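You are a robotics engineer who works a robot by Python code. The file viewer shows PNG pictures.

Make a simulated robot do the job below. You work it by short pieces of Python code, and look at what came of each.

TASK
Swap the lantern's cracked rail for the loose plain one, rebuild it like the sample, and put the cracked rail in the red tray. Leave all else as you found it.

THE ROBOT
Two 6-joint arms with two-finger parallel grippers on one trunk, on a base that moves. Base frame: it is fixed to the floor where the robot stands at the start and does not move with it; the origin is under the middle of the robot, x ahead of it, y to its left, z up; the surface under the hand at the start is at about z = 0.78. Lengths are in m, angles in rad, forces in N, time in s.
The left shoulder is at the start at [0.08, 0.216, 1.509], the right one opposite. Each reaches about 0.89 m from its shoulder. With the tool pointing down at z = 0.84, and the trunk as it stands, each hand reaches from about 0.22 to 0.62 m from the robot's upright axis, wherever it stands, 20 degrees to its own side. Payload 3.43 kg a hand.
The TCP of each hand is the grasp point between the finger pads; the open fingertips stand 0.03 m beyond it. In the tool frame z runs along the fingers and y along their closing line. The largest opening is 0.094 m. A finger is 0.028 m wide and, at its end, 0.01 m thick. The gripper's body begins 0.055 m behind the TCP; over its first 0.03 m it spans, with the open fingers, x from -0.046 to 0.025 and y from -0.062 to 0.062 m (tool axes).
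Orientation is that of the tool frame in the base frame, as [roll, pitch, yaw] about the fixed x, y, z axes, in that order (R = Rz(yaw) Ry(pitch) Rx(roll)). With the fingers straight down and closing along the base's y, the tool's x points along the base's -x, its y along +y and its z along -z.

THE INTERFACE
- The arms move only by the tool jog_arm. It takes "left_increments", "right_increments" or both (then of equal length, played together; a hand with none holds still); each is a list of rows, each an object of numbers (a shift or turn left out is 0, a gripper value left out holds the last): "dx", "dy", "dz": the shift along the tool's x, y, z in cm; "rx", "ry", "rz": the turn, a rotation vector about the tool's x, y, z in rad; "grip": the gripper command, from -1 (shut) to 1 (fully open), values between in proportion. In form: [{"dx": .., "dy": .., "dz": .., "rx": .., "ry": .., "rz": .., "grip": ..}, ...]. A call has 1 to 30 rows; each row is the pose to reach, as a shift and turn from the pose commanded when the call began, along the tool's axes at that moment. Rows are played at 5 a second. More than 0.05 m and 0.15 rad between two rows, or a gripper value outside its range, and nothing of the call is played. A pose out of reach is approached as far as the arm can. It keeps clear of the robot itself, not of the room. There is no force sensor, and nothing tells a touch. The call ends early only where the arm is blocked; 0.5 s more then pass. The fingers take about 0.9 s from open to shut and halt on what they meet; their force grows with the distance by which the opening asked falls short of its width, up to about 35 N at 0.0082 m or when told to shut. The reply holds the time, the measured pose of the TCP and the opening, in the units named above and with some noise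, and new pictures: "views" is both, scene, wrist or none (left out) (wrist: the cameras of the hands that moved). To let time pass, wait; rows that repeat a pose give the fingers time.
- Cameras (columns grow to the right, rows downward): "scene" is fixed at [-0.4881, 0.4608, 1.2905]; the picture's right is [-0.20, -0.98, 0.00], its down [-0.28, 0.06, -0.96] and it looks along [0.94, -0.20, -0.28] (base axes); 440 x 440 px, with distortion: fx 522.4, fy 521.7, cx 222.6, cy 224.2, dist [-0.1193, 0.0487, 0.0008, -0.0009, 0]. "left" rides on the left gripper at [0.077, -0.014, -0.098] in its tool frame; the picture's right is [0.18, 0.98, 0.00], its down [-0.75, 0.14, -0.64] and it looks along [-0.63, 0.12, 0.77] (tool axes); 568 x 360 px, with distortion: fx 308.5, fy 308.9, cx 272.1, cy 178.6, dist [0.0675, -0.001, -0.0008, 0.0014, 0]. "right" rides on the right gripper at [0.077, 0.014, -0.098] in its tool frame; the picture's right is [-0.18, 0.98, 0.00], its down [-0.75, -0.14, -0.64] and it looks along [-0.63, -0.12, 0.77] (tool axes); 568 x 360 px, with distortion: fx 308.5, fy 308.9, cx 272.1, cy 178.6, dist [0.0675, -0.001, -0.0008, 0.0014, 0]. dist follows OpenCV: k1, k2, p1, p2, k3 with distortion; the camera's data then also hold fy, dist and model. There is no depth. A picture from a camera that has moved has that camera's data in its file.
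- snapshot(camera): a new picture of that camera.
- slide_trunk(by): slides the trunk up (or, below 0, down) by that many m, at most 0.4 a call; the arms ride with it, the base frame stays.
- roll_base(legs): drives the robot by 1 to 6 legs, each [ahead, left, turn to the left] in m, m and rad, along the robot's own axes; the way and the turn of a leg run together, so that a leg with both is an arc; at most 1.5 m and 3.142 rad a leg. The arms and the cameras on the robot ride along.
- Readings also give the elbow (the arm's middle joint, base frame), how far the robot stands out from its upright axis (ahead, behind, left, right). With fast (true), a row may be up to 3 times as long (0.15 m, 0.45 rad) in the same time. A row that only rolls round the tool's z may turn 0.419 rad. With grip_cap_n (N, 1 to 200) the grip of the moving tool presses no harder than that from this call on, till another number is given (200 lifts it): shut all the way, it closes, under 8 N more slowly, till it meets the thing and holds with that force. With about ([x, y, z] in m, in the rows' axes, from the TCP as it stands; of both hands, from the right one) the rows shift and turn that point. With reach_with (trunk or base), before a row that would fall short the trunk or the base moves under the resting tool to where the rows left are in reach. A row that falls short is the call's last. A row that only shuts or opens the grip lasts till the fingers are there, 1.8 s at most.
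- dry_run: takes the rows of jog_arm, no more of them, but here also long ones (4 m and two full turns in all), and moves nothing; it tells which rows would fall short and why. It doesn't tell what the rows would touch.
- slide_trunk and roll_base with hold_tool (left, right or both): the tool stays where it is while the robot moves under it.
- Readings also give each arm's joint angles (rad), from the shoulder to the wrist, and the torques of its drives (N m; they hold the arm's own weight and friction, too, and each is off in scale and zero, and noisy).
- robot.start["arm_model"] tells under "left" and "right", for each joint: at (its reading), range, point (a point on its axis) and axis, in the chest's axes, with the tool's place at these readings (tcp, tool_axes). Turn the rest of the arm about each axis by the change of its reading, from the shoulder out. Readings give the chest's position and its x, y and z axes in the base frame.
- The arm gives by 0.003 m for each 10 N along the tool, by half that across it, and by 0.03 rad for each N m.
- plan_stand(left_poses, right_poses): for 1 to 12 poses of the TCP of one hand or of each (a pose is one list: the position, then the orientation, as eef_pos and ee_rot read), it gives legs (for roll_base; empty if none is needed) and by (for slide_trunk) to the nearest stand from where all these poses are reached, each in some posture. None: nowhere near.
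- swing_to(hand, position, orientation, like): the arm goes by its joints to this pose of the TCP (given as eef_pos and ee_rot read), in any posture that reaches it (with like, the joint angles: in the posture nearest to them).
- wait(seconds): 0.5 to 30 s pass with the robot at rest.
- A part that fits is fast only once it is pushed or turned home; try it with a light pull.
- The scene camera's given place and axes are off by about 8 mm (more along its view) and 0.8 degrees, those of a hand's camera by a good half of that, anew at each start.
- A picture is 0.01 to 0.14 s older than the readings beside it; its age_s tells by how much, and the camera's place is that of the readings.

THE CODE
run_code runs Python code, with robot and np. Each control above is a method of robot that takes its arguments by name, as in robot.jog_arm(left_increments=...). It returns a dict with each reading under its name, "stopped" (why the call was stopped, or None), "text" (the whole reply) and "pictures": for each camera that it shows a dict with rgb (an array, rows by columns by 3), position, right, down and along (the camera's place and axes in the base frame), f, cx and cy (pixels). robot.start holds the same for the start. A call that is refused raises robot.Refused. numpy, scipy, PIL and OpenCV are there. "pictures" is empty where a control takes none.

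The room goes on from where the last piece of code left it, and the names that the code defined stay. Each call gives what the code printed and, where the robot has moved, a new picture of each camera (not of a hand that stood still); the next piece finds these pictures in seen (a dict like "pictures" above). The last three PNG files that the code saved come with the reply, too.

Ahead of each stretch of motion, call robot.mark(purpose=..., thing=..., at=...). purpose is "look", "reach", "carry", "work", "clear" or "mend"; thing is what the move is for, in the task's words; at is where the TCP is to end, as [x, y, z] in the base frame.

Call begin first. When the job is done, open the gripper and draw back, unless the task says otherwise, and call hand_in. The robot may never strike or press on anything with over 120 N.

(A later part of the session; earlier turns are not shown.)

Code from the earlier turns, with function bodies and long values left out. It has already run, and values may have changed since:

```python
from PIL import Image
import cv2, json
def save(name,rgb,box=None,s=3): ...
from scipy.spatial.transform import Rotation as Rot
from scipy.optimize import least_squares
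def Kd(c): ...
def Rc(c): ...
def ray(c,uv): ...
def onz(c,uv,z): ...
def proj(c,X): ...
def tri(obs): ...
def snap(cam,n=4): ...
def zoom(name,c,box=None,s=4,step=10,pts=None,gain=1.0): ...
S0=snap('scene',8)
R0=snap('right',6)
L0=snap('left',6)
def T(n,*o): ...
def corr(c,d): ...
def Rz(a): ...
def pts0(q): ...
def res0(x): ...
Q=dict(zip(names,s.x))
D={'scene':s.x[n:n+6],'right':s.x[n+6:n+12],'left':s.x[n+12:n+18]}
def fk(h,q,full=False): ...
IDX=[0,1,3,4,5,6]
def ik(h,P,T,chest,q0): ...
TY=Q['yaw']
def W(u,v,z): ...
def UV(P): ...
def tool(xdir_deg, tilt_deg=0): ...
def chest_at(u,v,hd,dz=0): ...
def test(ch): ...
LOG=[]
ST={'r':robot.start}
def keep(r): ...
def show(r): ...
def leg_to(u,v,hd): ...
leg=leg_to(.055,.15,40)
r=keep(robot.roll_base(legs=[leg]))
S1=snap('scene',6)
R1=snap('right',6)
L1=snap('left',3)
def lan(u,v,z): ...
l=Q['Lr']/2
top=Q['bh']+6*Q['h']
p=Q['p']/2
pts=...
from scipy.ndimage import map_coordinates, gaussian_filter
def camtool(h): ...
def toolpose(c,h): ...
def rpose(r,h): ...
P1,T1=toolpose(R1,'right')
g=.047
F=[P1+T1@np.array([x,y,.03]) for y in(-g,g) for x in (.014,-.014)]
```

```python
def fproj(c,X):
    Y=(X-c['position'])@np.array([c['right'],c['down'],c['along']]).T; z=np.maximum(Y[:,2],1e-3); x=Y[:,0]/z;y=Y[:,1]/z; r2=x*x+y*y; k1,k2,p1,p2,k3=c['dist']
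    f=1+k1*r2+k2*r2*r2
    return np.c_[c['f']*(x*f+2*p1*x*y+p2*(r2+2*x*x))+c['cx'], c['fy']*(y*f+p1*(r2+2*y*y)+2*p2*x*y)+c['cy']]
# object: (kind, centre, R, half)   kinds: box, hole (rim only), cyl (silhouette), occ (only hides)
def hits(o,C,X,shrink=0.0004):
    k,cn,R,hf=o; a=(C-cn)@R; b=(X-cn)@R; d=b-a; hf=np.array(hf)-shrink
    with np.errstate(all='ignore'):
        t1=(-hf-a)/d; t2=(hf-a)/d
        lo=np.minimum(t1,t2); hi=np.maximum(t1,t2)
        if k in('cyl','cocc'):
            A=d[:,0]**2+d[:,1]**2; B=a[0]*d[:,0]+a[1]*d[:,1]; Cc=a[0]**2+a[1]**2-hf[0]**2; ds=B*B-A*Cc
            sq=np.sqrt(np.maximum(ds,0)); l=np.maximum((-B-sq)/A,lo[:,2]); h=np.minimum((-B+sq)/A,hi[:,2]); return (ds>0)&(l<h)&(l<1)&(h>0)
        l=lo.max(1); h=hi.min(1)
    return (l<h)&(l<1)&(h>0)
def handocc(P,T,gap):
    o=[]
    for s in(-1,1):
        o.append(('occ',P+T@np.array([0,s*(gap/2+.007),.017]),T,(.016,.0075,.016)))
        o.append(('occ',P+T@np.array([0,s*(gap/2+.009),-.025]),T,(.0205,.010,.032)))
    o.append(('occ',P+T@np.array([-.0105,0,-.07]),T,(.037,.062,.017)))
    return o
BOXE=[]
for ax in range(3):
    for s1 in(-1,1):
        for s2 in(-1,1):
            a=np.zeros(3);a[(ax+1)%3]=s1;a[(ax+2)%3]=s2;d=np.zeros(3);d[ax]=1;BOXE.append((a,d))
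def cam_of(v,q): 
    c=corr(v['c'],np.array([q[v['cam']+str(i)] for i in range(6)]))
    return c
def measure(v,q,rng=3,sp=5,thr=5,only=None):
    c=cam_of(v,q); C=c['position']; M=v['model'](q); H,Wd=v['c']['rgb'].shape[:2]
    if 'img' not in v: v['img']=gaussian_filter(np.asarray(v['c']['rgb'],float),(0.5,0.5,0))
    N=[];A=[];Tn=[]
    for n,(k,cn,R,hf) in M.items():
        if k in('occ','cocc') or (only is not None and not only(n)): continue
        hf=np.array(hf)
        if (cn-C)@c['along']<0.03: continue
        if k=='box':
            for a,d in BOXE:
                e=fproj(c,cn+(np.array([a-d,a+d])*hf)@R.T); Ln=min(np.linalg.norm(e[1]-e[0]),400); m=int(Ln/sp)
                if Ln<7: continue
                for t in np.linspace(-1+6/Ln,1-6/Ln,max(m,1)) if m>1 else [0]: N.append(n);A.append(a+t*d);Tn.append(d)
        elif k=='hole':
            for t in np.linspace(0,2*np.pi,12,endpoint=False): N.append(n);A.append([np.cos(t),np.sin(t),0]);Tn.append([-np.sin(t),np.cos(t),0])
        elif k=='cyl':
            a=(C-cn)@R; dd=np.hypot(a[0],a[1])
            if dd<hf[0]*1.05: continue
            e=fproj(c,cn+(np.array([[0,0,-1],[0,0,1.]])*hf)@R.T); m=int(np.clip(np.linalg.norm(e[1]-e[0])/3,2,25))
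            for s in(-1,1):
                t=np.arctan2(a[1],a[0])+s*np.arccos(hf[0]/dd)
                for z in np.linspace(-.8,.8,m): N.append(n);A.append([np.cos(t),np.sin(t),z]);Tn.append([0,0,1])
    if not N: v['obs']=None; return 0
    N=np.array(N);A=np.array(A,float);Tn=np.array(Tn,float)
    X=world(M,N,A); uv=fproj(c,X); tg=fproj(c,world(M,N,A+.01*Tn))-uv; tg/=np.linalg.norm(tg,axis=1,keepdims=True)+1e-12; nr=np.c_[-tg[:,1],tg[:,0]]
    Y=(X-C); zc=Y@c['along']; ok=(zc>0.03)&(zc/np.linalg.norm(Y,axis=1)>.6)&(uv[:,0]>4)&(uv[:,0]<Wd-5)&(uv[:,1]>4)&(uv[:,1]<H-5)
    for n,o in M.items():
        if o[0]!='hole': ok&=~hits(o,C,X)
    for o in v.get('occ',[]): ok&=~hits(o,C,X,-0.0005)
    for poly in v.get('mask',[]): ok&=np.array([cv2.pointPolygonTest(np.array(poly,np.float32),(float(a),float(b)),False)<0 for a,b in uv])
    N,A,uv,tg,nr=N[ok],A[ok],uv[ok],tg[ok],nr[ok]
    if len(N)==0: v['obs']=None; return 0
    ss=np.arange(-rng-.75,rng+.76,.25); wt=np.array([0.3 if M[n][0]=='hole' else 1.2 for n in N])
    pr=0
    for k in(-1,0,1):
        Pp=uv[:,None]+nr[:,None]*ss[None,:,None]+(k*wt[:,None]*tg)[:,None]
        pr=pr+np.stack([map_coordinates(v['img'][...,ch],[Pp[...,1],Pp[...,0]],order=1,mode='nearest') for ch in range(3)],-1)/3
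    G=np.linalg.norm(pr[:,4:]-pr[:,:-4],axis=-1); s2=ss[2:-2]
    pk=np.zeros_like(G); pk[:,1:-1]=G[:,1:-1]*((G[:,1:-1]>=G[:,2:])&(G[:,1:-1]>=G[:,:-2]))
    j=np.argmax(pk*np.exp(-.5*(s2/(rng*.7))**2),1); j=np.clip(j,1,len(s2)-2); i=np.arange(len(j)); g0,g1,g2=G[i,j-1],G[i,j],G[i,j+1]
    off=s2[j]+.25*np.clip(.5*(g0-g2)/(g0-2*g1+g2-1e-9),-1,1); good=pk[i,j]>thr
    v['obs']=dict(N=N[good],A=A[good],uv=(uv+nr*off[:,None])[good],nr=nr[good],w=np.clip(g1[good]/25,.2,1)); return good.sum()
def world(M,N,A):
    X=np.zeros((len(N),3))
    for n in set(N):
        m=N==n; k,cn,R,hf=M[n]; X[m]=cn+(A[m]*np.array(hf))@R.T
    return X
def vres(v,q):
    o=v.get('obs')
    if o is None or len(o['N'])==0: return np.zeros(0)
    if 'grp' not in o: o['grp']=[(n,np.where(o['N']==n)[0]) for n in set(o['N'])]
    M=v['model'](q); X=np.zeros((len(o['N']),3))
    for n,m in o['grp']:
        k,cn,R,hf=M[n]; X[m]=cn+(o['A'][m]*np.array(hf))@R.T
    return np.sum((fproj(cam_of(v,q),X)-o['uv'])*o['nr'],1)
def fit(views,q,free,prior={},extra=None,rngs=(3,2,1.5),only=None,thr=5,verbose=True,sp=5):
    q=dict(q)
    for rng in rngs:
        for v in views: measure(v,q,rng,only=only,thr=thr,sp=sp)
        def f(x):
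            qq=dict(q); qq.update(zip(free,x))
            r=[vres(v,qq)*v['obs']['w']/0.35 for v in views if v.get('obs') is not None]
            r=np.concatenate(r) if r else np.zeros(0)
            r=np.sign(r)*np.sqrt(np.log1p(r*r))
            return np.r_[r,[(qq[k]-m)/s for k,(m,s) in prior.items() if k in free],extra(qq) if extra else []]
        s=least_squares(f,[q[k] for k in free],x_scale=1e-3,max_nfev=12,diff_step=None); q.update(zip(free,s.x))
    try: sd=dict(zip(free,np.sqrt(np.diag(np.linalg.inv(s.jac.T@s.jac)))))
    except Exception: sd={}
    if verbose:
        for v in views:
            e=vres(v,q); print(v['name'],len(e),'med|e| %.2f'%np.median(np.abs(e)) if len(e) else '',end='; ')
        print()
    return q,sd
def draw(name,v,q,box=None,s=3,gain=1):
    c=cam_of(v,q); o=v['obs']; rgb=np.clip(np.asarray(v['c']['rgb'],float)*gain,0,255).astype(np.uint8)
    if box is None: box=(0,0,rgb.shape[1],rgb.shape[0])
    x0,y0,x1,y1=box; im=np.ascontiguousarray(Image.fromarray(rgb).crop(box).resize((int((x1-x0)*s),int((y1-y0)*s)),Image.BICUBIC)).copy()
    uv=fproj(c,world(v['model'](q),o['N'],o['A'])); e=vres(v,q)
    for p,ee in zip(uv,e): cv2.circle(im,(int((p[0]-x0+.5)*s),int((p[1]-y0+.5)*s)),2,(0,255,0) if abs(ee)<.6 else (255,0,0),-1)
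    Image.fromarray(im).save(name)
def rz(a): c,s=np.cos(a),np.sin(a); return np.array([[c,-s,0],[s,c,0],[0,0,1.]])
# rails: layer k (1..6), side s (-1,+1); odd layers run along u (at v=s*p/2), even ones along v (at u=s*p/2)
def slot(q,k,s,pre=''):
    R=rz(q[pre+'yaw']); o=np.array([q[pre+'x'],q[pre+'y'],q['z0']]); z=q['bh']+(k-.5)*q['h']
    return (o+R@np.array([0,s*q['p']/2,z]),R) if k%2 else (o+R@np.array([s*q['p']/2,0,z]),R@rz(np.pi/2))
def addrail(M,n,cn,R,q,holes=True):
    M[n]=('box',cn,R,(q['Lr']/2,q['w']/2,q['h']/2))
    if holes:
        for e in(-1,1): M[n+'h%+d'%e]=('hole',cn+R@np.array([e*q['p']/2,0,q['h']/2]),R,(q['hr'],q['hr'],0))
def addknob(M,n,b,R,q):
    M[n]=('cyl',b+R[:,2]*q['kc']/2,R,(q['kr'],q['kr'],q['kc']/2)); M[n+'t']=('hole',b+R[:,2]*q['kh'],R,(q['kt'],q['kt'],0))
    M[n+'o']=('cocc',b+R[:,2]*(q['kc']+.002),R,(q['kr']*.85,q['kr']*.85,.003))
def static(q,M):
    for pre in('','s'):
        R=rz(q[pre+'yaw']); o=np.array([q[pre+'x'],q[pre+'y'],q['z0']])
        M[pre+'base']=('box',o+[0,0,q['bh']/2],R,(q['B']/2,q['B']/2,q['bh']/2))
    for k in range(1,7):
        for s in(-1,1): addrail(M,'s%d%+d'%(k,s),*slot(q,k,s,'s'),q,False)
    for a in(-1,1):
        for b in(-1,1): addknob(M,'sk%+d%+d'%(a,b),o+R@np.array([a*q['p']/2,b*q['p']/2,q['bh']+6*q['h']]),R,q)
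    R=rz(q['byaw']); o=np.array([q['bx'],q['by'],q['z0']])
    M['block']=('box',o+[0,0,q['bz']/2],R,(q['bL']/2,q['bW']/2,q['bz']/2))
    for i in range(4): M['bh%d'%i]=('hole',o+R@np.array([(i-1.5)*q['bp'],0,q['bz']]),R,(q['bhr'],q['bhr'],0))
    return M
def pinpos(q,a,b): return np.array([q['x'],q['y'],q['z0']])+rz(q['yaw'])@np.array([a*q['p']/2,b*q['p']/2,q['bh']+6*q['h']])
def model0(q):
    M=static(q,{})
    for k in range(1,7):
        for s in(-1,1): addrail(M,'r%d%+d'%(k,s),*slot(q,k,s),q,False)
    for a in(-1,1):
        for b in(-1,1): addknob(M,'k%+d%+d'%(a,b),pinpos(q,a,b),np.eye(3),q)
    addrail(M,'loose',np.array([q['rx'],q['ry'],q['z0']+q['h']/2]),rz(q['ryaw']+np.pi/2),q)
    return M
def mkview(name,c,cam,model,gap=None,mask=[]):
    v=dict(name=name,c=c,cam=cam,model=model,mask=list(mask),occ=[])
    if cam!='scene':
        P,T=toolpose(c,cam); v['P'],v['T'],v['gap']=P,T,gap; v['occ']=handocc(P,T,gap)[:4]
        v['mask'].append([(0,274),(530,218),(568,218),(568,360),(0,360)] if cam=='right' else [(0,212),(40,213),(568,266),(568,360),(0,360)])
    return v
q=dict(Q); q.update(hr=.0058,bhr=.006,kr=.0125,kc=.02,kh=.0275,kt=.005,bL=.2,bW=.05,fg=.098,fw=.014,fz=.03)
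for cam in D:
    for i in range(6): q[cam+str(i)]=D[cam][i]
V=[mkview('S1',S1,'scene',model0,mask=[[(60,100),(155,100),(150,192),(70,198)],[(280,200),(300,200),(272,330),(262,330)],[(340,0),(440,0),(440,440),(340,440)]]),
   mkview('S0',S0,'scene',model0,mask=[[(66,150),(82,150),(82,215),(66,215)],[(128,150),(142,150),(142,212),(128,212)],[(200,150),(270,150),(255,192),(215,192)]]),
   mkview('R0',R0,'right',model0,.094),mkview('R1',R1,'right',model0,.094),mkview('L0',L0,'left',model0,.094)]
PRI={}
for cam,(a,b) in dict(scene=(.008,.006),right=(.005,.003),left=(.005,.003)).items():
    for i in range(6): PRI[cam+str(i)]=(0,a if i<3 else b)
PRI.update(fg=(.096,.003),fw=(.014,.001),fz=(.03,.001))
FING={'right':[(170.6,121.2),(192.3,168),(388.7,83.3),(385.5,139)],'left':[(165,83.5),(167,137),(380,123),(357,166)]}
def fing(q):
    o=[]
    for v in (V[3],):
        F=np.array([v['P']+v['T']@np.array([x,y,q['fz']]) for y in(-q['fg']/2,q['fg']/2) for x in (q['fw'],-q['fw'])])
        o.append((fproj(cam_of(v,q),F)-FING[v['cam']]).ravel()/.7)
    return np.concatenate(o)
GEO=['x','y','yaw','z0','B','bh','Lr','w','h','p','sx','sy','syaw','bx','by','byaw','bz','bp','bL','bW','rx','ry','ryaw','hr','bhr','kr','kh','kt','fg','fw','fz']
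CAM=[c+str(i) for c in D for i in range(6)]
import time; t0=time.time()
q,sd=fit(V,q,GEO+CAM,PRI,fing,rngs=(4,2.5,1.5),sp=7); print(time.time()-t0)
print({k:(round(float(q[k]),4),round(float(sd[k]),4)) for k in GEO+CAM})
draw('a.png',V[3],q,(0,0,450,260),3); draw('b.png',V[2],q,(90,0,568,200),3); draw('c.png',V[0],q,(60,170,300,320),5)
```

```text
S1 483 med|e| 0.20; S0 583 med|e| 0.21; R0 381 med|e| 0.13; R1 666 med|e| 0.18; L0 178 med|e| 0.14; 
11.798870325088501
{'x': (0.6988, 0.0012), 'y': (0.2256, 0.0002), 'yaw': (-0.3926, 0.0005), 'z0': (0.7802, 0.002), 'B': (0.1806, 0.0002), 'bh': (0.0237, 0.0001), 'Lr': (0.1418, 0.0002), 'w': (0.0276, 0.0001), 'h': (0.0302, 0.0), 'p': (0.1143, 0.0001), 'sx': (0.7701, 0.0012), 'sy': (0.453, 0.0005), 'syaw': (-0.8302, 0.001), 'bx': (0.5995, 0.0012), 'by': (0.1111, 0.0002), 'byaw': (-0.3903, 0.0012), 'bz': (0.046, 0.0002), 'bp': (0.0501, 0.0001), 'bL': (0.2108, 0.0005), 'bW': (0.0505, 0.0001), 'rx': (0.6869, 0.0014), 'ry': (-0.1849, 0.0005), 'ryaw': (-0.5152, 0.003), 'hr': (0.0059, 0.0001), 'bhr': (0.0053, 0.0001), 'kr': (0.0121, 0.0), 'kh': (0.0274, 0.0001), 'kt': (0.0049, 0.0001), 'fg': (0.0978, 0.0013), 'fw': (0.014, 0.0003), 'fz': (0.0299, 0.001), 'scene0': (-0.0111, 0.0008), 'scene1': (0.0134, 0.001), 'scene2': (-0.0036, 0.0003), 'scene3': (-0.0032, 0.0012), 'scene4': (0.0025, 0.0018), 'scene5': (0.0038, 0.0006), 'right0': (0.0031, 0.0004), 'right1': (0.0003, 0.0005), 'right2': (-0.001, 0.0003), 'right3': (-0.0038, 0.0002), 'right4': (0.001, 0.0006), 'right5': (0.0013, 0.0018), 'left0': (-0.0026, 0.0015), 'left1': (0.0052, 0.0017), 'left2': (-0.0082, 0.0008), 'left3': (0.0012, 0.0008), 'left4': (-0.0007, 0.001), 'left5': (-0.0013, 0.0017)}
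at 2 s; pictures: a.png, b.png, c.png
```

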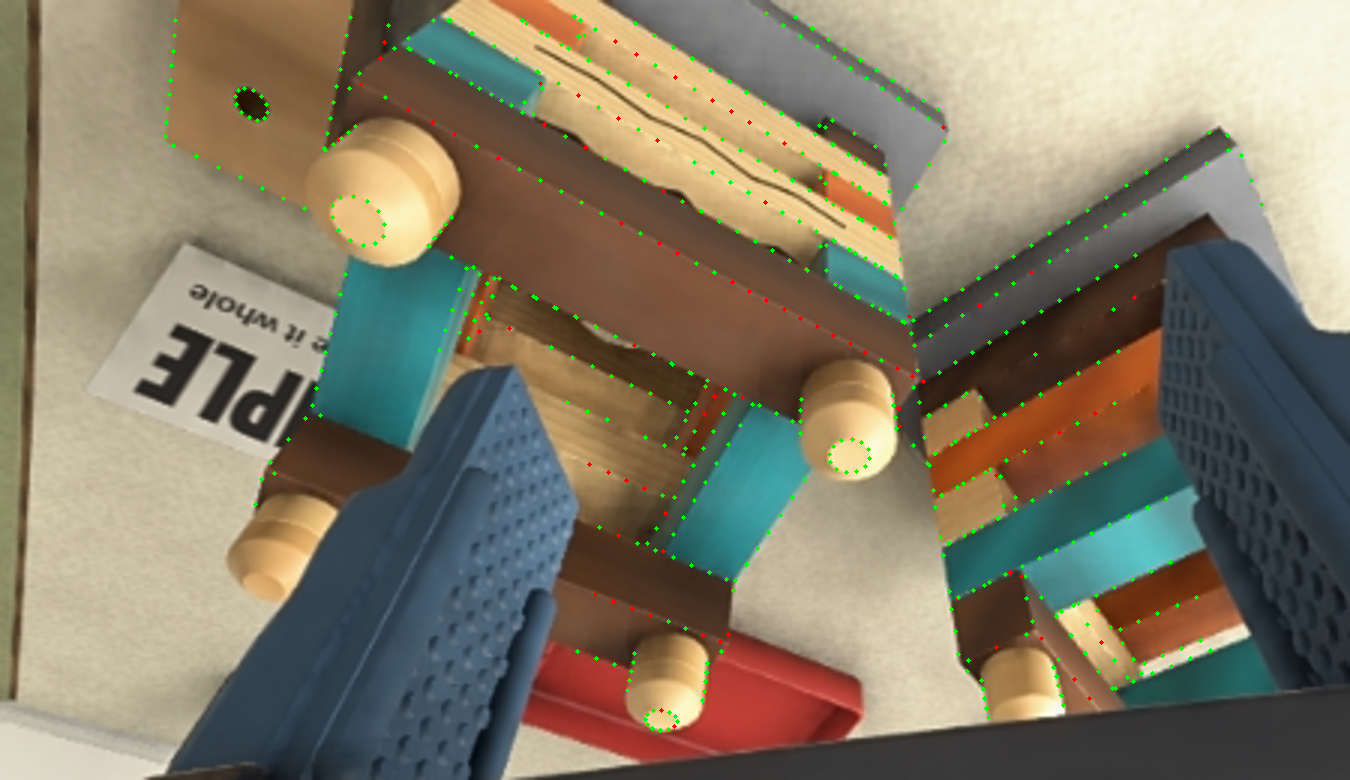

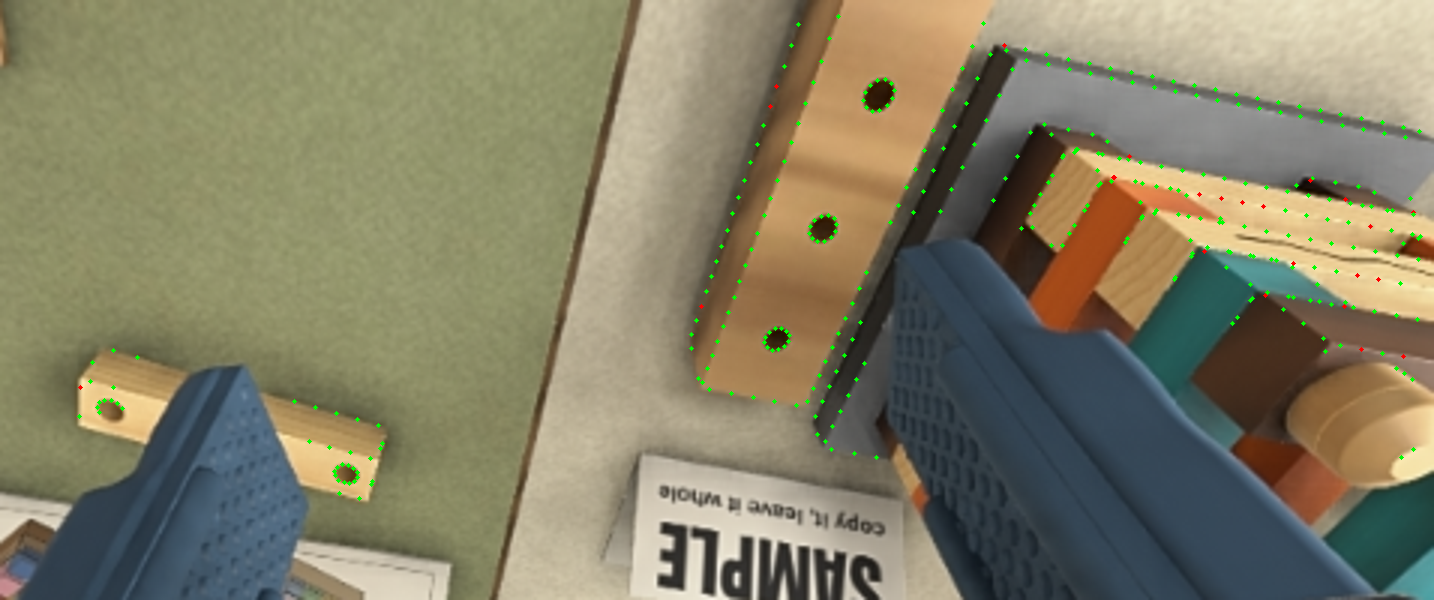

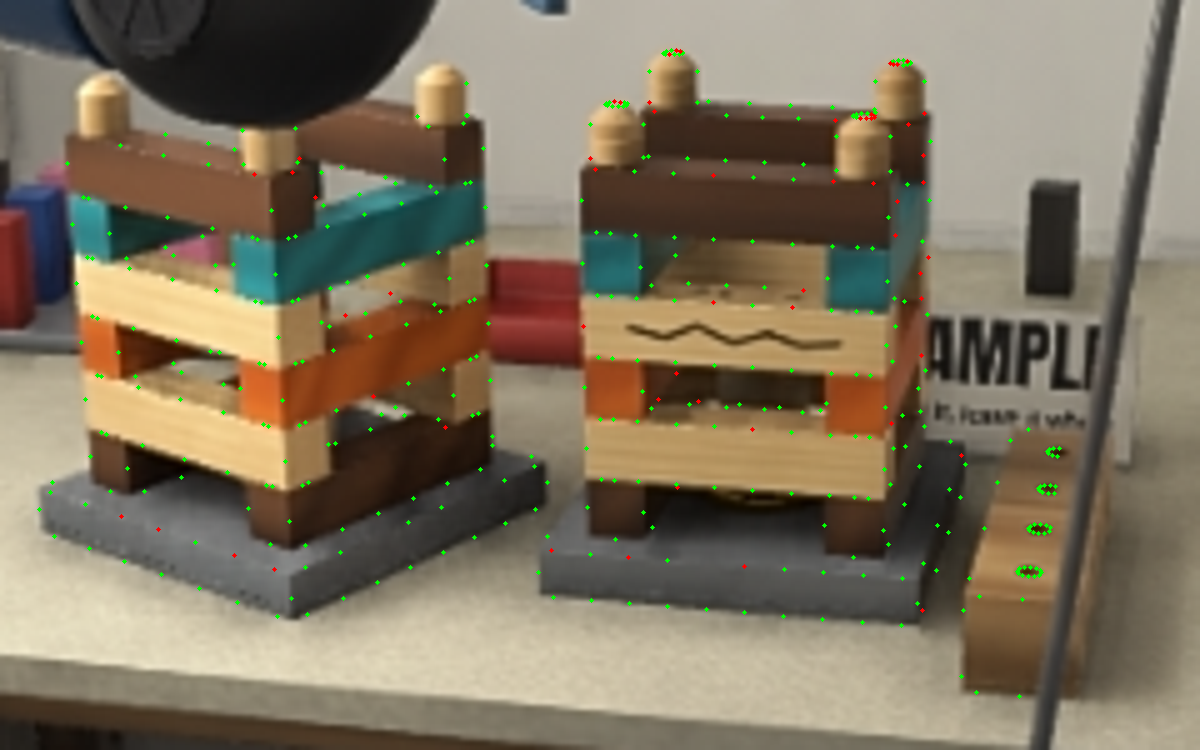

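```python
from scipy.spatial.transform import Slerp
TY=q['yaw']; RT=Rz(TY)
def now(h): return toolpose(robot.snapshot(camera=h)['pictures'][h],h)
CMD={h:now(h) for h in('left','right')}; GAP={'left':.094,'right':.094}
def wp(P,T,gap=None,v=.2,b=.03,w=.7): return dict(P=np.array(P,float),T=np.array(T),gap=gap,v=v,b=b,w=w)
def traj(P0,T0,g0,wps,acc=.45):
    # way points joined by straight lines with rounded corners, sampled at 5 Hz with eased ends
    Ps=[P0]+[a['P'] for a in wps]; Ts=Rot.from_matrix([T0]+[a['T'] for a in wps]); gs=[g0]
    for a in wps: gs.append(gs[-1] if a['gap'] is None else a['gap'])
    n=len(wps); sl=Slerp(np.arange(n+1),Ts); Ps=np.array(Ps); Ln=np.maximum(np.linalg.norm(np.diff(Ps,axis=0),axis=1),1e-6)
    s=np.linspace(0,n,n*200+1); lin=lambda s: np.stack([np.interp(s,np.arange(n+1),Ps[:,k]) for k in range(3)],-1); X=lin(s)
    for i in range(1,n):
        b=wps[i-1]['b']
        if b<=0: continue
        f0=min(b/Ln[i-1],.5); f1=min(b/Ln[i],.5); m=(s>i-f0)&(s<i+f1); t=np.where(s[m]<i,.5*(s[m]-(i-f0))/f0,.5+.5*(s[m]-i)/f1)[:,None]
        X[m]=(1-t)**2*lin(i-f0)+2*t*(1-t)*Ps[i]+t*t*lin(i+f1)
    Rr=sl(s); ds=np.linalg.norm(np.diff(X,axis=0),axis=1); da=(Rr[1:]*Rr[:-1].inv()).magnitude(); seg=np.minimum((s[:-1]+1e-9).astype(int),n-1)
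    dl=np.maximum(np.maximum(ds,.2*da),1e-7); vv=np.array([a['v'] for a in wps])[seg]; ww=np.array([a['w'] for a in wps])[seg]
    vm=dl/np.maximum(np.maximum(ds/vv,da/ww),1e-6); u=np.r_[0,np.minimum(vm[1:],vm[:-1]),0]
    for i in range(1,len(u)): u[i]=min(u[i],np.sqrt(u[i-1]**2+2*acc*dl[i-1]))
    for i in range(len(u)-2,-1,-1): u[i]=min(u[i],np.sqrt(u[i+1]**2+2*acc*dl[i]))
    t=np.r_[0,np.cumsum(2*dl/(u[1:]+u[:-1]))]; N=max(int(np.ceil(t[-1]/.2)),1); ss=np.interp(np.linspace(0,t[-1],N+1)[1:],t,s)
    return [(np.array([np.interp(a,s,X[:,k]) for k in range(3)]),sl(min(a,n)).as_matrix(),float(np.interp(a,np.arange(n+1),gs))) for a in ss]
def mkrows(h,wps,acc=.45,rel=None):
    Pm,Tm=now(h) if rel is None else rel; Pc,Tc=CMD[h]; tr=traj(Pm,Tm,GAP[h],wps,acc); rows=[]
    for P,T,g in tr:
        d=Tc.T@(P-Pm)*100; rv=Rot.from_matrix(Tc.T@T@Tm.T@Tc).as_rotvec()
        rows.append(dict(dx=float(d[0]),dy=float(d[1]),dz=float(d[2]),rx=float(rv[0]),ry=float(rv[1]),rz=float(rv[2]),grip=float(np.clip(g/.047-1,-1,1))))
    return rows,tr,(Pc+tr[-1][0]-Pm,tr[-1][1]@Tm.T@Tc)
def chest():
    r=ST['r']; x,y,th=r['robot x, y, heading']; return np.array(r['chest position']),Rz(th)
def check(h,tr,q0=None,verbose=True):
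    qq=np.array(ST['r'][h+'_joint angles']) if q0 is None else q0; ch=chest(); o=[]
    for P,T,g in tr:
        qq,e=ik(h,P,T,ch,qq); o.append(np.r_[UV(P),qq[IDX],e*1000])
    o=np.array(o)
    if verbose: print(np.round(o,3))
    else: print('rows',len(o),'max ik err mm %.1f'%o[:,-1].max(),'q min',np.round(o[:,3:9].min(0),2),'max',np.round(o[:,3:9].max(0),2))
    return qq
def go(h,wps,acc=.45,tail=[],rel=None,**kw):
    rows,tr,end=mkrows(h,wps,acc,rel)
    for g in tail: rows.append(dict(rows[-1],grip=float(np.clip(g/.047-1,-1,1))))
    assert len(rows)<=30,len(rows)
    r=keep(robot.jog_arm(**{h+'_increments':rows},**kw)); GAP[h]=tail[-1] if tail else tr[-1][2]
    P,T=now(h); CMD[h]=end if not r['stopped'] else (P,T)
    print(h,'rows',len(rows),'t',r['t'],'stopped',r['stopped'],'uvz',UV(P),'err mm',UV(P-tr[-1][0])*1000,'mrad',UV(Rot.from_matrix(T@tr[-1][1].T).as_rotvec())*1000,'gap',r[h+'_finger_gap'],'chest z',r['chest position'][2])
    if r['stopped']: print(r['text'])
    return r
def knobgrasp(b,T,lift=0.003,xo=-.004):
    # TCP so that the pin's axis crosses the fingertip line at tool x = xo, lowest finger corner 'lift' above the knob's foot b
    tipc=b-T[:,0]*xo; tipc[2]=b[2]+lift+.014*abs(T[2,0]); return tipc-.03*T[:,2]
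TP=tool(20,45); G0=knobgrasp(pinpos(q,-1,-1),TP); print(UV(G0))
P0,T0=now('right')
Tmid=Slerp([0,1],Rot.from_matrix([T0,TP]))(.5).as_matrix()
w1=[wp(W(.475,.47,1.09),Tmid,.06)]
rows,tr,_=mkrows('right',w1); qq=check('right',tr)
tr2=traj(tr[-1][0],tr[-1][1],.06,[wp(G0+[0,0,.04],TP,.044)]); qq=check('right',tr2,qq)
for a in(-1,1):
    for b in(-1,1):
        G=knobgrasp(pinpos(q,a,b),TP); check('right',[(G+[0,0,z],TP,0) for z in np.linspace(0,.24,7)],qq,False)
for i in range(4):
    b=np.array([q['bx'],q['by'],.985])+rz(q['byaw'])@np.array([(i-1.5)*.05,0,0]); G=knobgrasp(b,TP); check('right',[(G+[0,0,z],TP,0) for z in np.linspace(0,.2,7)],qq,False)
print(robot.dry_run(right_increments=rows)['text'])
```

```text
[0.4849 0.4123 1.0194]
[[ 0.459  0.503  1.1   -0.467  0.49   1.509 -0.015 -2.007  0.42   1.1  ]
 [ 0.461  0.5    1.099 -0.479  0.493  1.495 -0.059 -2.007  0.302  4.565]
 [ 0.462  0.497  1.098 -0.492  0.493  1.481 -0.113 -2.007  0.168  7.446]
 [ 0.464  0.494  1.097 -0.507  0.492  1.472 -0.169 -2.007  0.034  9.179]
 [ 0.465  0.49   1.096 -0.523  0.488  1.468 -0.226 -2.007 -0.1    9.728]
 [ 0.467  0.487  1.095 -0.538  0.482  1.468 -0.284 -2.007 -0.235  9.081]
 [ 0.468  0.484  1.094 -0.553  0.473  1.473 -0.34  -2.007 -0.37   7.25 ]
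 [ 0.47   0.48   1.093 -0.568  0.463  1.482 -0.394 -2.007 -0.504  4.265]
 [ 0.472  0.477  1.092 -0.582  0.45   1.495 -0.445 -2.007 -0.638  0.19 ]
 [ 0.473  0.474  1.091 -0.596  0.429  1.514 -0.494 -1.985 -0.77   0.   ]
 [ 0.475  0.471  1.09  -0.607  0.407  1.534 -0.534 -1.96  -0.885  0.   ]
 [ 0.475  0.47   1.09  -0.611  0.399  1.542 -0.547 -1.951 -0.925  0.   ]]
[[ 0.475  0.468  1.089 -0.615  0.388  1.552 -0.56  -1.94  -0.965  0.   ]
 [ 0.476  0.463  1.086 -0.624  0.355  1.582 -0.593 -1.908 -1.078  0.   ]
 [ 0.477  0.458  1.084 -0.634  0.316  1.617 -0.625 -1.867 -1.203  0.   ]
 [ 0.478  0.452  1.081 -0.641  0.275  1.654 -0.65  -1.821 -1.326  0.   ]
 [ 0.479  0.447  1.078 -0.646  0.232  1.692 -0.669 -1.771 -1.449  0.   ]
 [ 0.48   0.441  1.075 -0.648  0.188  1.731 -0.682 -1.716 -1.571  0.   ]
 [ 0.481  0.436  1.072 -0.647  0.144  1.769 -0.687 -1.658 -1.693  0.   ]
 [ 0.482  0.43   1.069 -0.642  0.098  1.807 -0.684 -1.597 -1.817  0.   ]
 [ 0.483  0.425  1.066 -0.633  0.053  1.843 -0.674 -1.533 -1.943  0.   ]
 [ 0.484  0.419  1.063 -0.619  0.009  1.878 -0.656 -1.466 -2.073  0.   ]
 [ 0.485  0.414  1.06  -0.603 -0.029  1.907 -0.632 -1.407 -2.194  0.   ]
 [ 0.485  0.412  1.059 -0.596 -0.042  1.917 -0.622 -1.386 -2.237  0.   ]]
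rows 7 max ik err mm 0.0 q min [-0.6  -0.06  1.81 -0.66 -1.92 -2.62] max [-0.6   0.24  2.29 -0.61 -1.28 -2.16]
rows 7 max ik err mm 0.0 q min [-0.67  0.25  1.42 -0.68 -1.82 -2.48] max [-0.67  0.47  1.89 -0.64 -1.27 -2.06]
rows 7 max ik err mm 0.0 q min [-0.31  0.07  1.66 -0.5  -1.77 -2.74] max [-0.31  0.34  2.13 -0.44 -1.12 -2.41]
rows 7 max ik err mm 0.0 q min [-0.43  0.37  1.26 -0.6  -1.67 -2.59] max [-0.43  0.56  1.75 -0.52 -1.09 -2.23]
rows 7 max ik err mm 0.0 q min [-0.76 -0.33  2.05 -0.74 -1.92 -2.48] max [-0.76 -0.09  2.53 -0.69 -1.36 -2.01]
rows 7 max ik err mm 0.0 q min [-0.56 -0.3   2.03 -0.63 -1.84 -2.59] max [-0.56 -0.06  2.5  -0.59 -1.25 -2.18]
rows 7 max ik err mm 0.0 q min [-0.38 -0.24  1.98 -0.54 -1.77 -2.69] max [-0.38 -0.01  2.45 -0.49 -1.16 -2.34]
rows 7 max ik err mm 0.0 q min [-0.23 -0.17  1.92 -0.45 -1.72 -2.77] max [-0.23  0.06  2.37 -0.4  -1.1  -2.49]
right hand would fall short: row 2, 3, 4, 5, 6, 7, 8, 9 (row 2: joint 5 at its end (1 is at the shoulder); short by 0.004 m and 0.105 rad; another posture of the arm reaches the last pose; with reach_with the robot looks for a place from which the rows are in reach)
at 2 s; pictures: scene
```

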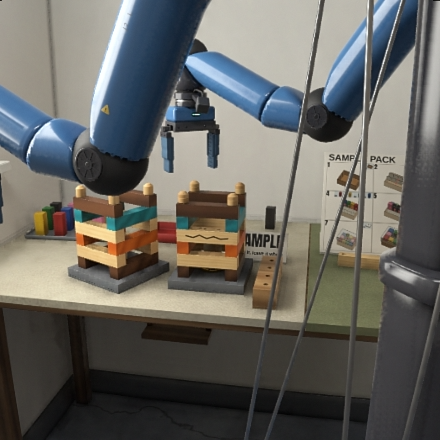

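```python
def swtw(Ta,Tb):
    ax=np.cross(Ta[:,2],Tb[:,2]); n=np.linalg.norm(ax); sw=ax/n*np.arctan2(n,Ta[:,2]@Tb[:,2]) if n>1e-9 else np.zeros(3)
    M=(Rot.from_rotvec(sw).as_matrix()@Ta).T@Tb; return sw,np.arctan2(M[1,0],M[0,0])
def Slerp(ts,Ts):
    Ms=Ts.as_matrix(); st=[swtw(Ms[i],Ms[i+1]) for i in range(len(Ms)-1)]; SW=np.array([a for a,b in st]); TW=np.array([b for a,b in st])
    def f(s):
        one=np.ndim(s)==0; s=np.atleast_1d(s).astype(float); i=np.minimum(s.astype(int),len(st)-1); u=(s-i)[:,None]
        R=Rot.from_rotvec(SW[i]*u)*Rot.from_matrix(Ms[i])*Rot.from_rotvec(TW[i][:,None]*u*np.array([0,0,1.]))
        return R[0] if one else R
    return f
Tmid=Slerp([0,1],Rot.from_matrix([T0,TP]))(.5).as_matrix()
w1=[wp(W(.475,.465,1.088),Tmid,.06)]
rows,tr,_=mkrows('right',w1); qq=check('right',tr,None,False)
tr2=traj(tr[-1][0],tr[-1][1],.06,[wp(G0+[0,0,.04],TP,.044)]); qq=check('right',tr2,qq,False)
d=robot.dry_run(right_increments=rows); print(d['text'])
if 'would fall short' not in d['text']:
    robot.mark(purpose='reach',thing="lantern's near right pin",at=[float(a) for a in G0])
    r=go('right',w1); R2=snap('right',5)
```

```text
rows 12 max ik err mm 0.0 q min [-0.53  0.25  1.53 -0.3  -2.   -0.97] max [-0.47  0.48  1.8  -0.01 -1.77  0.42]
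rows 12 max ik err mm 0.0 q min [-0.6  -0.04  1.8  -0.62 -1.76 -2.24] max [-0.53  0.24  1.92 -0.31 -1.39 -1.02]
every row is in reach
right rows 12 t 5.6 stopped None uvz [0.4752 0.4641 1.0895] err mm [ 0.2188 -0.945   1.468 ] mrad [ 3.263  -2.3863  0.0001] gap 0.0638 chest z 1.5072
at 6 s; pictures: scene, right
```

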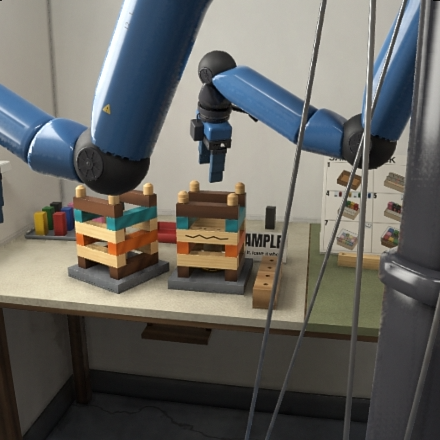

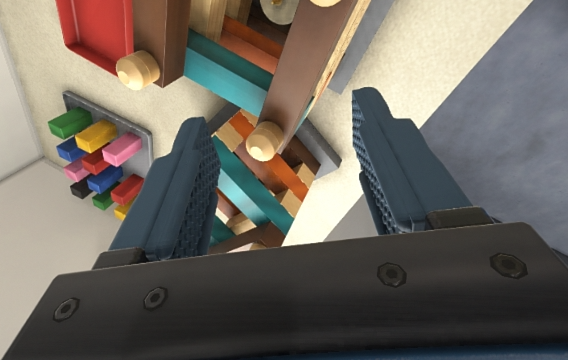

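```python
def gcmd(g): return float(np.clip(g/.05-1,-1,1))
def mkrows(h,wps,acc=.45,rel=None):
    Pm,Tm=now(h) if rel is None else rel; Pc,Tc=CMD[h]; tr=traj(Pm,Tm,GAP[h],wps,acc); rows=[]
    for P,T,g in tr:
        d=Tc.T@(P-Pm)*100; rv=Rot.from_matrix(Tc.T@T@Tm.T@Tc).as_rotvec()
        rows.append(dict(dx=float(d[0]),dy=float(d[1]),dz=float(d[2]),rx=float(rv[0]),ry=float(rv[1]),rz=float(rv[2]),grip=gcmd(g)))
    return rows,tr,(Pc+tr[-1][0]-Pm,tr[-1][1]@Tm.T@Tc)
def go(h,wps,acc=.45,tail=[],rel=None,**kw):
    rows,tr,end=mkrows(h,wps,acc,rel)
    for g in tail: rows.append(dict(rows[-1],grip=gcmd(g)))
    assert len(rows)<=30,len(rows)
    d=robot.dry_run(**{h+'_increments':rows})
    if 'would fall short' in d['text'] and 'reach_with' not in kw: raise Exception(d['text'])
    r=keep(robot.jog_arm(**{h+'_increments':rows},**kw)); GAP[h]=tail[-1] if tail else tr[-1][2]
    P,T=now(h); CMD[h]=end if not r['stopped'] else (P,T)
    print(h,'rows',len(rows),'t',r['t'],'stopped',r['stopped'],'uvz',UV(P),'err mm',np.round(UV(P-tr[-1][0])*1000,2),'mrad',np.round(UV(Rot.from_matrix(T@tr[-1][1].T).as_rotvec())*1000,1),'gap',r[h+'_finger_gap'],'chest z',r['chest position'][2])
    if r['stopped']: print(r['text'])
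    return r
GAP['right']=.0638; GAP['left']=.1
V.append(mkview('R2',R2,'right',model0,.0638))
r=go('right',[wp(G0+[0,0,.04],TP,.046)]); R3=snap('right',5)
V.append(mkview('R3',R3,'right',model0,r['right_finger_gap']))
q,sd=fit(V,q,GEO+CAM,PRI,fing,rngs=(4,2.5,1.5),sp=7)
print({k:(round(float(q[k]),4),round(float(sd[k]),4)) for k in GEO+CAM})
draw('a.png',V[-2],q,None,2.5); draw('b.png',V[-1],q,None,2.5)
```

```text
right rows 12 t 8.8 stopped None uvz [0.4829 0.4116 1.058 ] err mm [-1.97 -0.74 -1.4 ] mrad [-1.4 -8.3 -2.6] gap 0.0428 chest z 1.5072
S1 484 med|e| 0.20; S0 580 med|e| 0.21; R0 380 med|e| 0.14; R1 669 med|e| 0.19; L0 175 med|e| 0.15; R2 570 med|e| 0.22; R3 844 med|e| 0.27; 
{'x': (0.7007, 0.0001), 'y': (0.2259, 0.0), 'yaw': (-0.3929, 0.0003), 'z0': (0.7763, 0.0002), 'B': (0.181, 0.0001), 'bh': (0.0238, 0.0001), 'Lr': (0.1423, 0.0001), 'w': (0.0277, 0.0), 'h': (0.0303, 0.0), 'p': (0.1146, 0.0), 'sx': (0.7721, 0.0001), 'sy': (0.4539, 0.0001), 'syaw': (-0.8287, 0.0005), 'bx': (0.6013, 0.0001), 'by': (0.1112, 0.0001), 'byaw': (-0.3892, 0.0011), 'bz': (0.046, 0.0002), 'bp': (0.0502, 0.0001), 'bL': (0.2111, 0.0004), 'bW': (0.0506, 0.0001), 'rx': (0.6892, 0.0002), 'ry': (-0.1853, 0.0002), 'ryaw': (-0.514, 0.0028), 'hr': (0.0059, 0.0001), 'bhr': (0.0053, 0.0001), 'kr': (0.0121, 0.0), 'kh': (0.0274, 0.0001), 'kt': (0.005, 0.0), 'fg': (0.096, 0.0004), 'fw': (0.0137, 0.0002), 'fz': (0.0308, 0.0003), 'scene0': (-0.0107, 0.0008), 'scene1': (0.0128, 0.0009), 'scene2': (-0.0037, 0.0003), 'scene3': (-0.0032, 0.0011), 'scene4': (0.0059, 0.001), 'scene5': (0.0042, 0.0005), 'right0': (0.0021, 0.0002), 'right1': (0.0009, 0.0002), 'right2': (-0.0015, 0.0001), 'right3': (-0.0037, 0.0001), 'right4': (-0.0001, 0.0001), 'right5': (0.0047, 0.0001), 'left0': (-0.0035, 0.0015), 'left1':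 (0.006, 0.0016), 'left2': (-0.0086, 0.0007), 'left3': (0.0014, 0.0007), 'left4': (-0.0022, 0.0008), 'left5': (0.0016, 0.0005)}
at 9 s; pictures: scene, right, a.png, b.png
```

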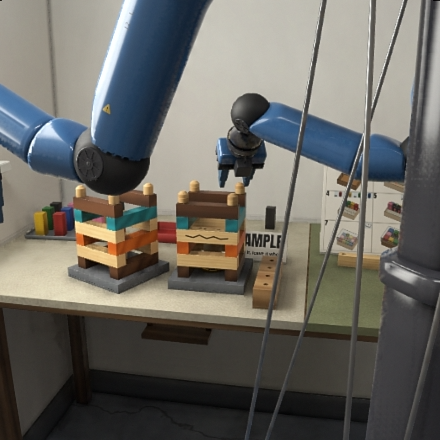

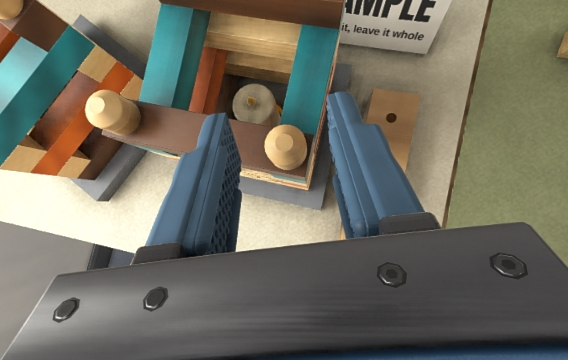

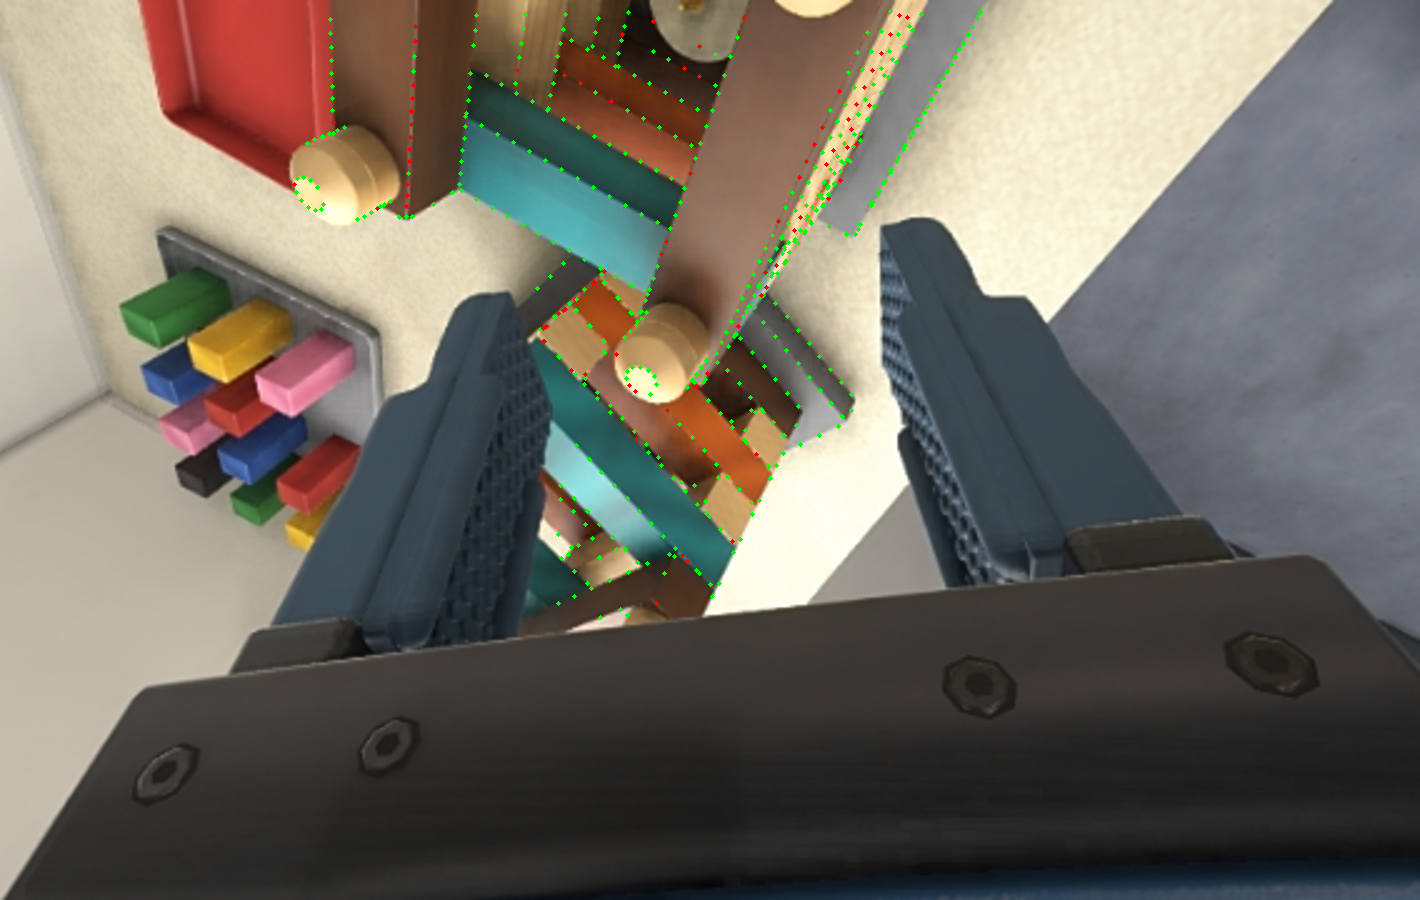

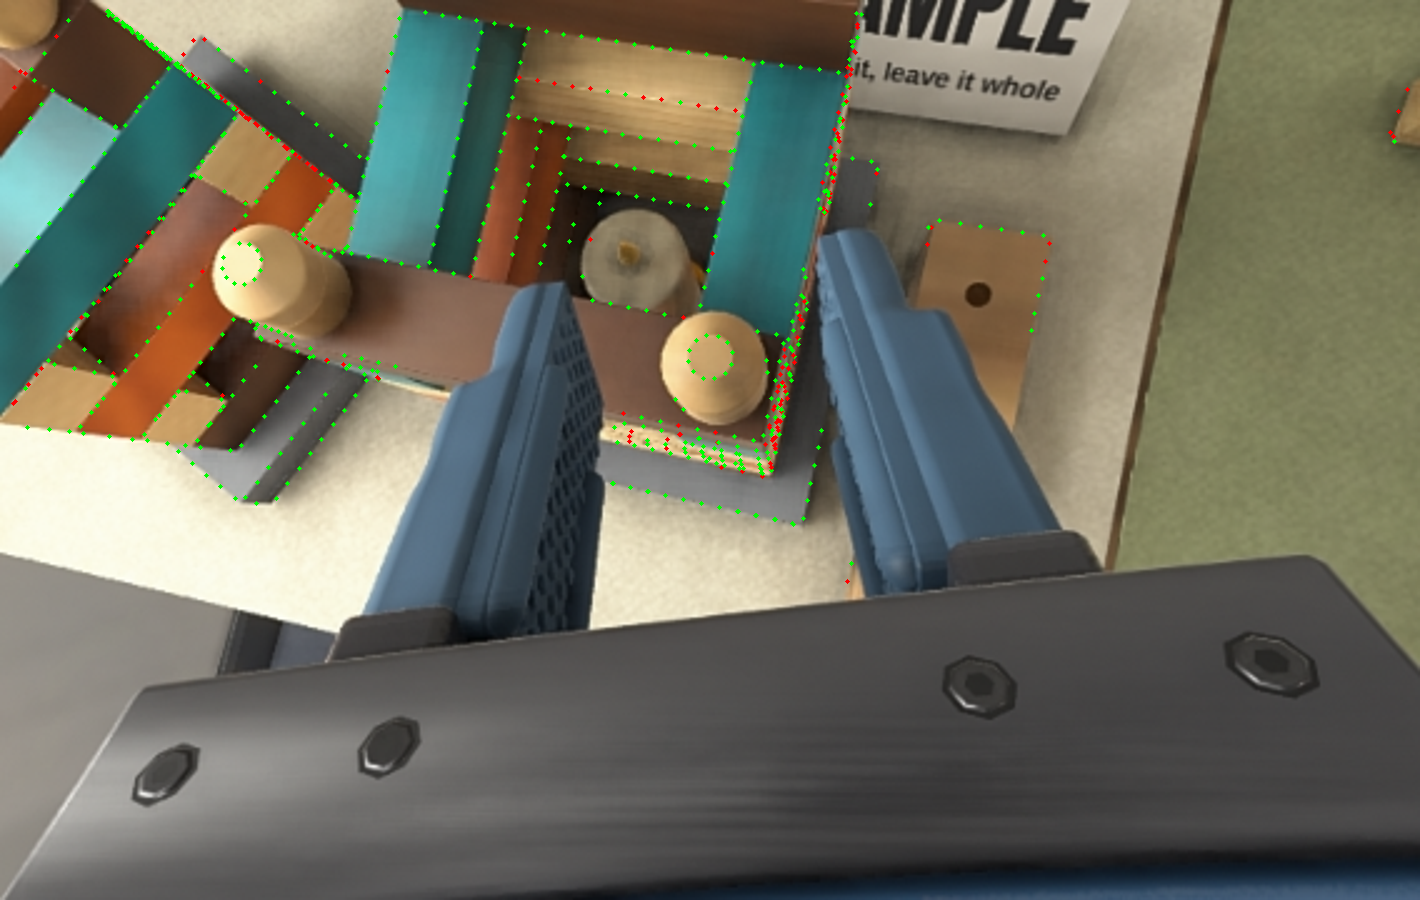

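```python
def gcmd(g): return float(np.clip(g/.047-1,-1,1))
GAP['right']=.0432; GAP['left']=.094
def cam_of(v,q): 
    c=corr(v['c'],np.array([q[v['cam']+str(i)] for i in range(6)]))
    n=v['name']
    if n+'_0' in q:   # deviation of this view's hand pose: turn about the TCP, then shift (base axes)
        d=np.array([q[n+'_%d'%i] for i in range(6)]); R=Rot.from_rotvec(d[:3]).as_matrix()
        c['position']=v['P']+R@(c['position']-v['P'])+d[3:]
        for k in('right','down','along'): c[k]=R@c[k]
    return c
q2=dict(q); PV=[]; PR2=dict(PRI)
for v in V:
    if v['cam']=='right':
        for i in range(6): k=v['name']+'_%d'%i; q2[k]=0; PV.append(k); PR2[k]=(0,.002 if i<3 else .0005)
q2,sd2=fit(V,q2,GEO+CAM+PV,PR2,fing,rngs=(2,1.5),sp=7)
print({k:(round(float(q2[k]),4),round(float(sd2[k]),4)) for k in GEO+CAM})
for v in V:
    if v['cam']=='right': print(v['name'],np.round([q2[v['name']+'_%d'%i]*1000 for i in range(6)],2))
for rr,c in zip([robot.start]+LOG,[R0,R1,R2,R3]):
    P1,T1=toolpose(c,'right'); P2,T2=rpose(rr,'right'); Pf,Tf=fk('right',rr['right_joint angles']); A=np.array(rr['chest axes']).T
    print(np.round((P2-P1)*1000,1),np.round(Rot.from_matrix(T2@T1.T).as_rotvec()*1000,1),'fk',np.round((A@Pf+rr['chest position']-P1)*1000,1),np.round(Rot.from_matrix(A@Tf@T1.T).as_rotvec()*1000,1))
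print(seen['right']['position'],R3['position'],now('right')[0],toolpose(R3,'right')[0])
draw('b.png',V[-1],q2,None,2.5)
```

```text
S1 485 med|e| 0.20; S0 580 med|e| 0.21; R0 381 med|e| 0.13; R1 668 med|e| 0.17; L0 176 med|e| 0.14; R2 567 med|e| 0.19; R3 833 med|e| 0.24; 
{'x': (0.6996, 0.0007), 'y': (0.2255, 0.0002), 'yaw': (-0.3944, 0.0014), 'z0': (0.7793, 0.0015), 'B': (0.1806, 0.0004), 'bh': (0.0237, 0.0001), 'Lr': (0.142, 0.0003), 'w': (0.0276, 0.0001), 'h': (0.0302, 0.0001), 'p': (0.1144, 0.0002), 'sx': (0.7712, 0.0009), 'sy': (0.453, 0.0005), 'syaw': (-0.8305, 0.0014), 'bx': (0.6, 0.0006), 'by': (0.1113, 0.0003), 'byaw': (-0.3918, 0.0017), 'bz': (0.0459, 0.0002), 'bp': (0.0502, 0.0001), 'bL': (0.2108, 0.0006), 'bW': (0.0504, 0.0001), 'rx': (0.6868, 0.0008), 'ry': (-0.1845, 0.0009), 'ryaw': (-0.5173, 0.0032), 'hr': (0.0059, 0.0001), 'bhr': (0.0053, 0.0001), 'kr': (0.0121, 0.0), 'kh': (0.0273, 0.0001), 'kt': (0.005, 0.0), 'fg': (0.097, 0.0008), 'fw': (0.0139, 0.0002), 'fz': (0.0298, 0.0006), 'scene0': (-0.0109, 0.0008), 'scene1': (0.0143, 0.0015), 'scene2': (-0.0031, 0.0005), 'scene3': (-0.0045, 0.0018), 'scene4': (0.0036, 0.0015), 'scene5': (0.005, 0.0022), 'right0': (0.0023, 0.001), 'right1': (-0.0004, 0.0012), 'right2': (-0.0002, 0.0014), 'right3': (-0.0035, 0.0003), 'right4': (0.0007, 0.0005), 'right5': (0.0027, 0.0012), 'left0': (-0.0037, 0.0015), 'left1': (0.0049, 0.0018), 'left2': (-0.0076, 0.0012), 'left3': (0.0012, 0.0009), 'left4': (-0.0009, 0.0009), 'left5': (-0.0001, 0.0013)}
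R0 [ 1.17  1.09 -0.5  -0.15 -0.03 -0.04]
R1 [-0.27 -0.52 -0.54 -0.05 -0.18  0.21]
R2 [ 0.57  0.04  0.72 -0.13  0.2   0.26]
R3 [-0.14 -0.5   0.89  0.3  -0.11 -0.42]
[-0.2  1.8  0.3] [ 2.2 -1.5 -0.9] fk [-1.6  0.5  1.6] [ 2.1 -0.3 -0.2]
[-0.9  0.5  0.5] [ 0.6 -1.6 -0.5] fk [-1.4 -0.9  0.3] [ 0.3 -1.2 -0.4]
[-0.8 -0.8 -0.4] [-0.5 -0.5  4. ] fk [-0.7 -1.4 -0.7] [ 1.2 -0.   1.7]
[0.4 0.8 0.5] [-0.5 -0.3  2.5] fk [ 0.3 -0.7 -0.9] [-1.4  0.9  1.6]
[0.5873 0.1824 1.1817] [0.5873 0.1824 1.1817] [0.6037 0.1955 1.058 ] [0.6037 0.1955 1.058 ]
at 9 s; pictures: b.png
```

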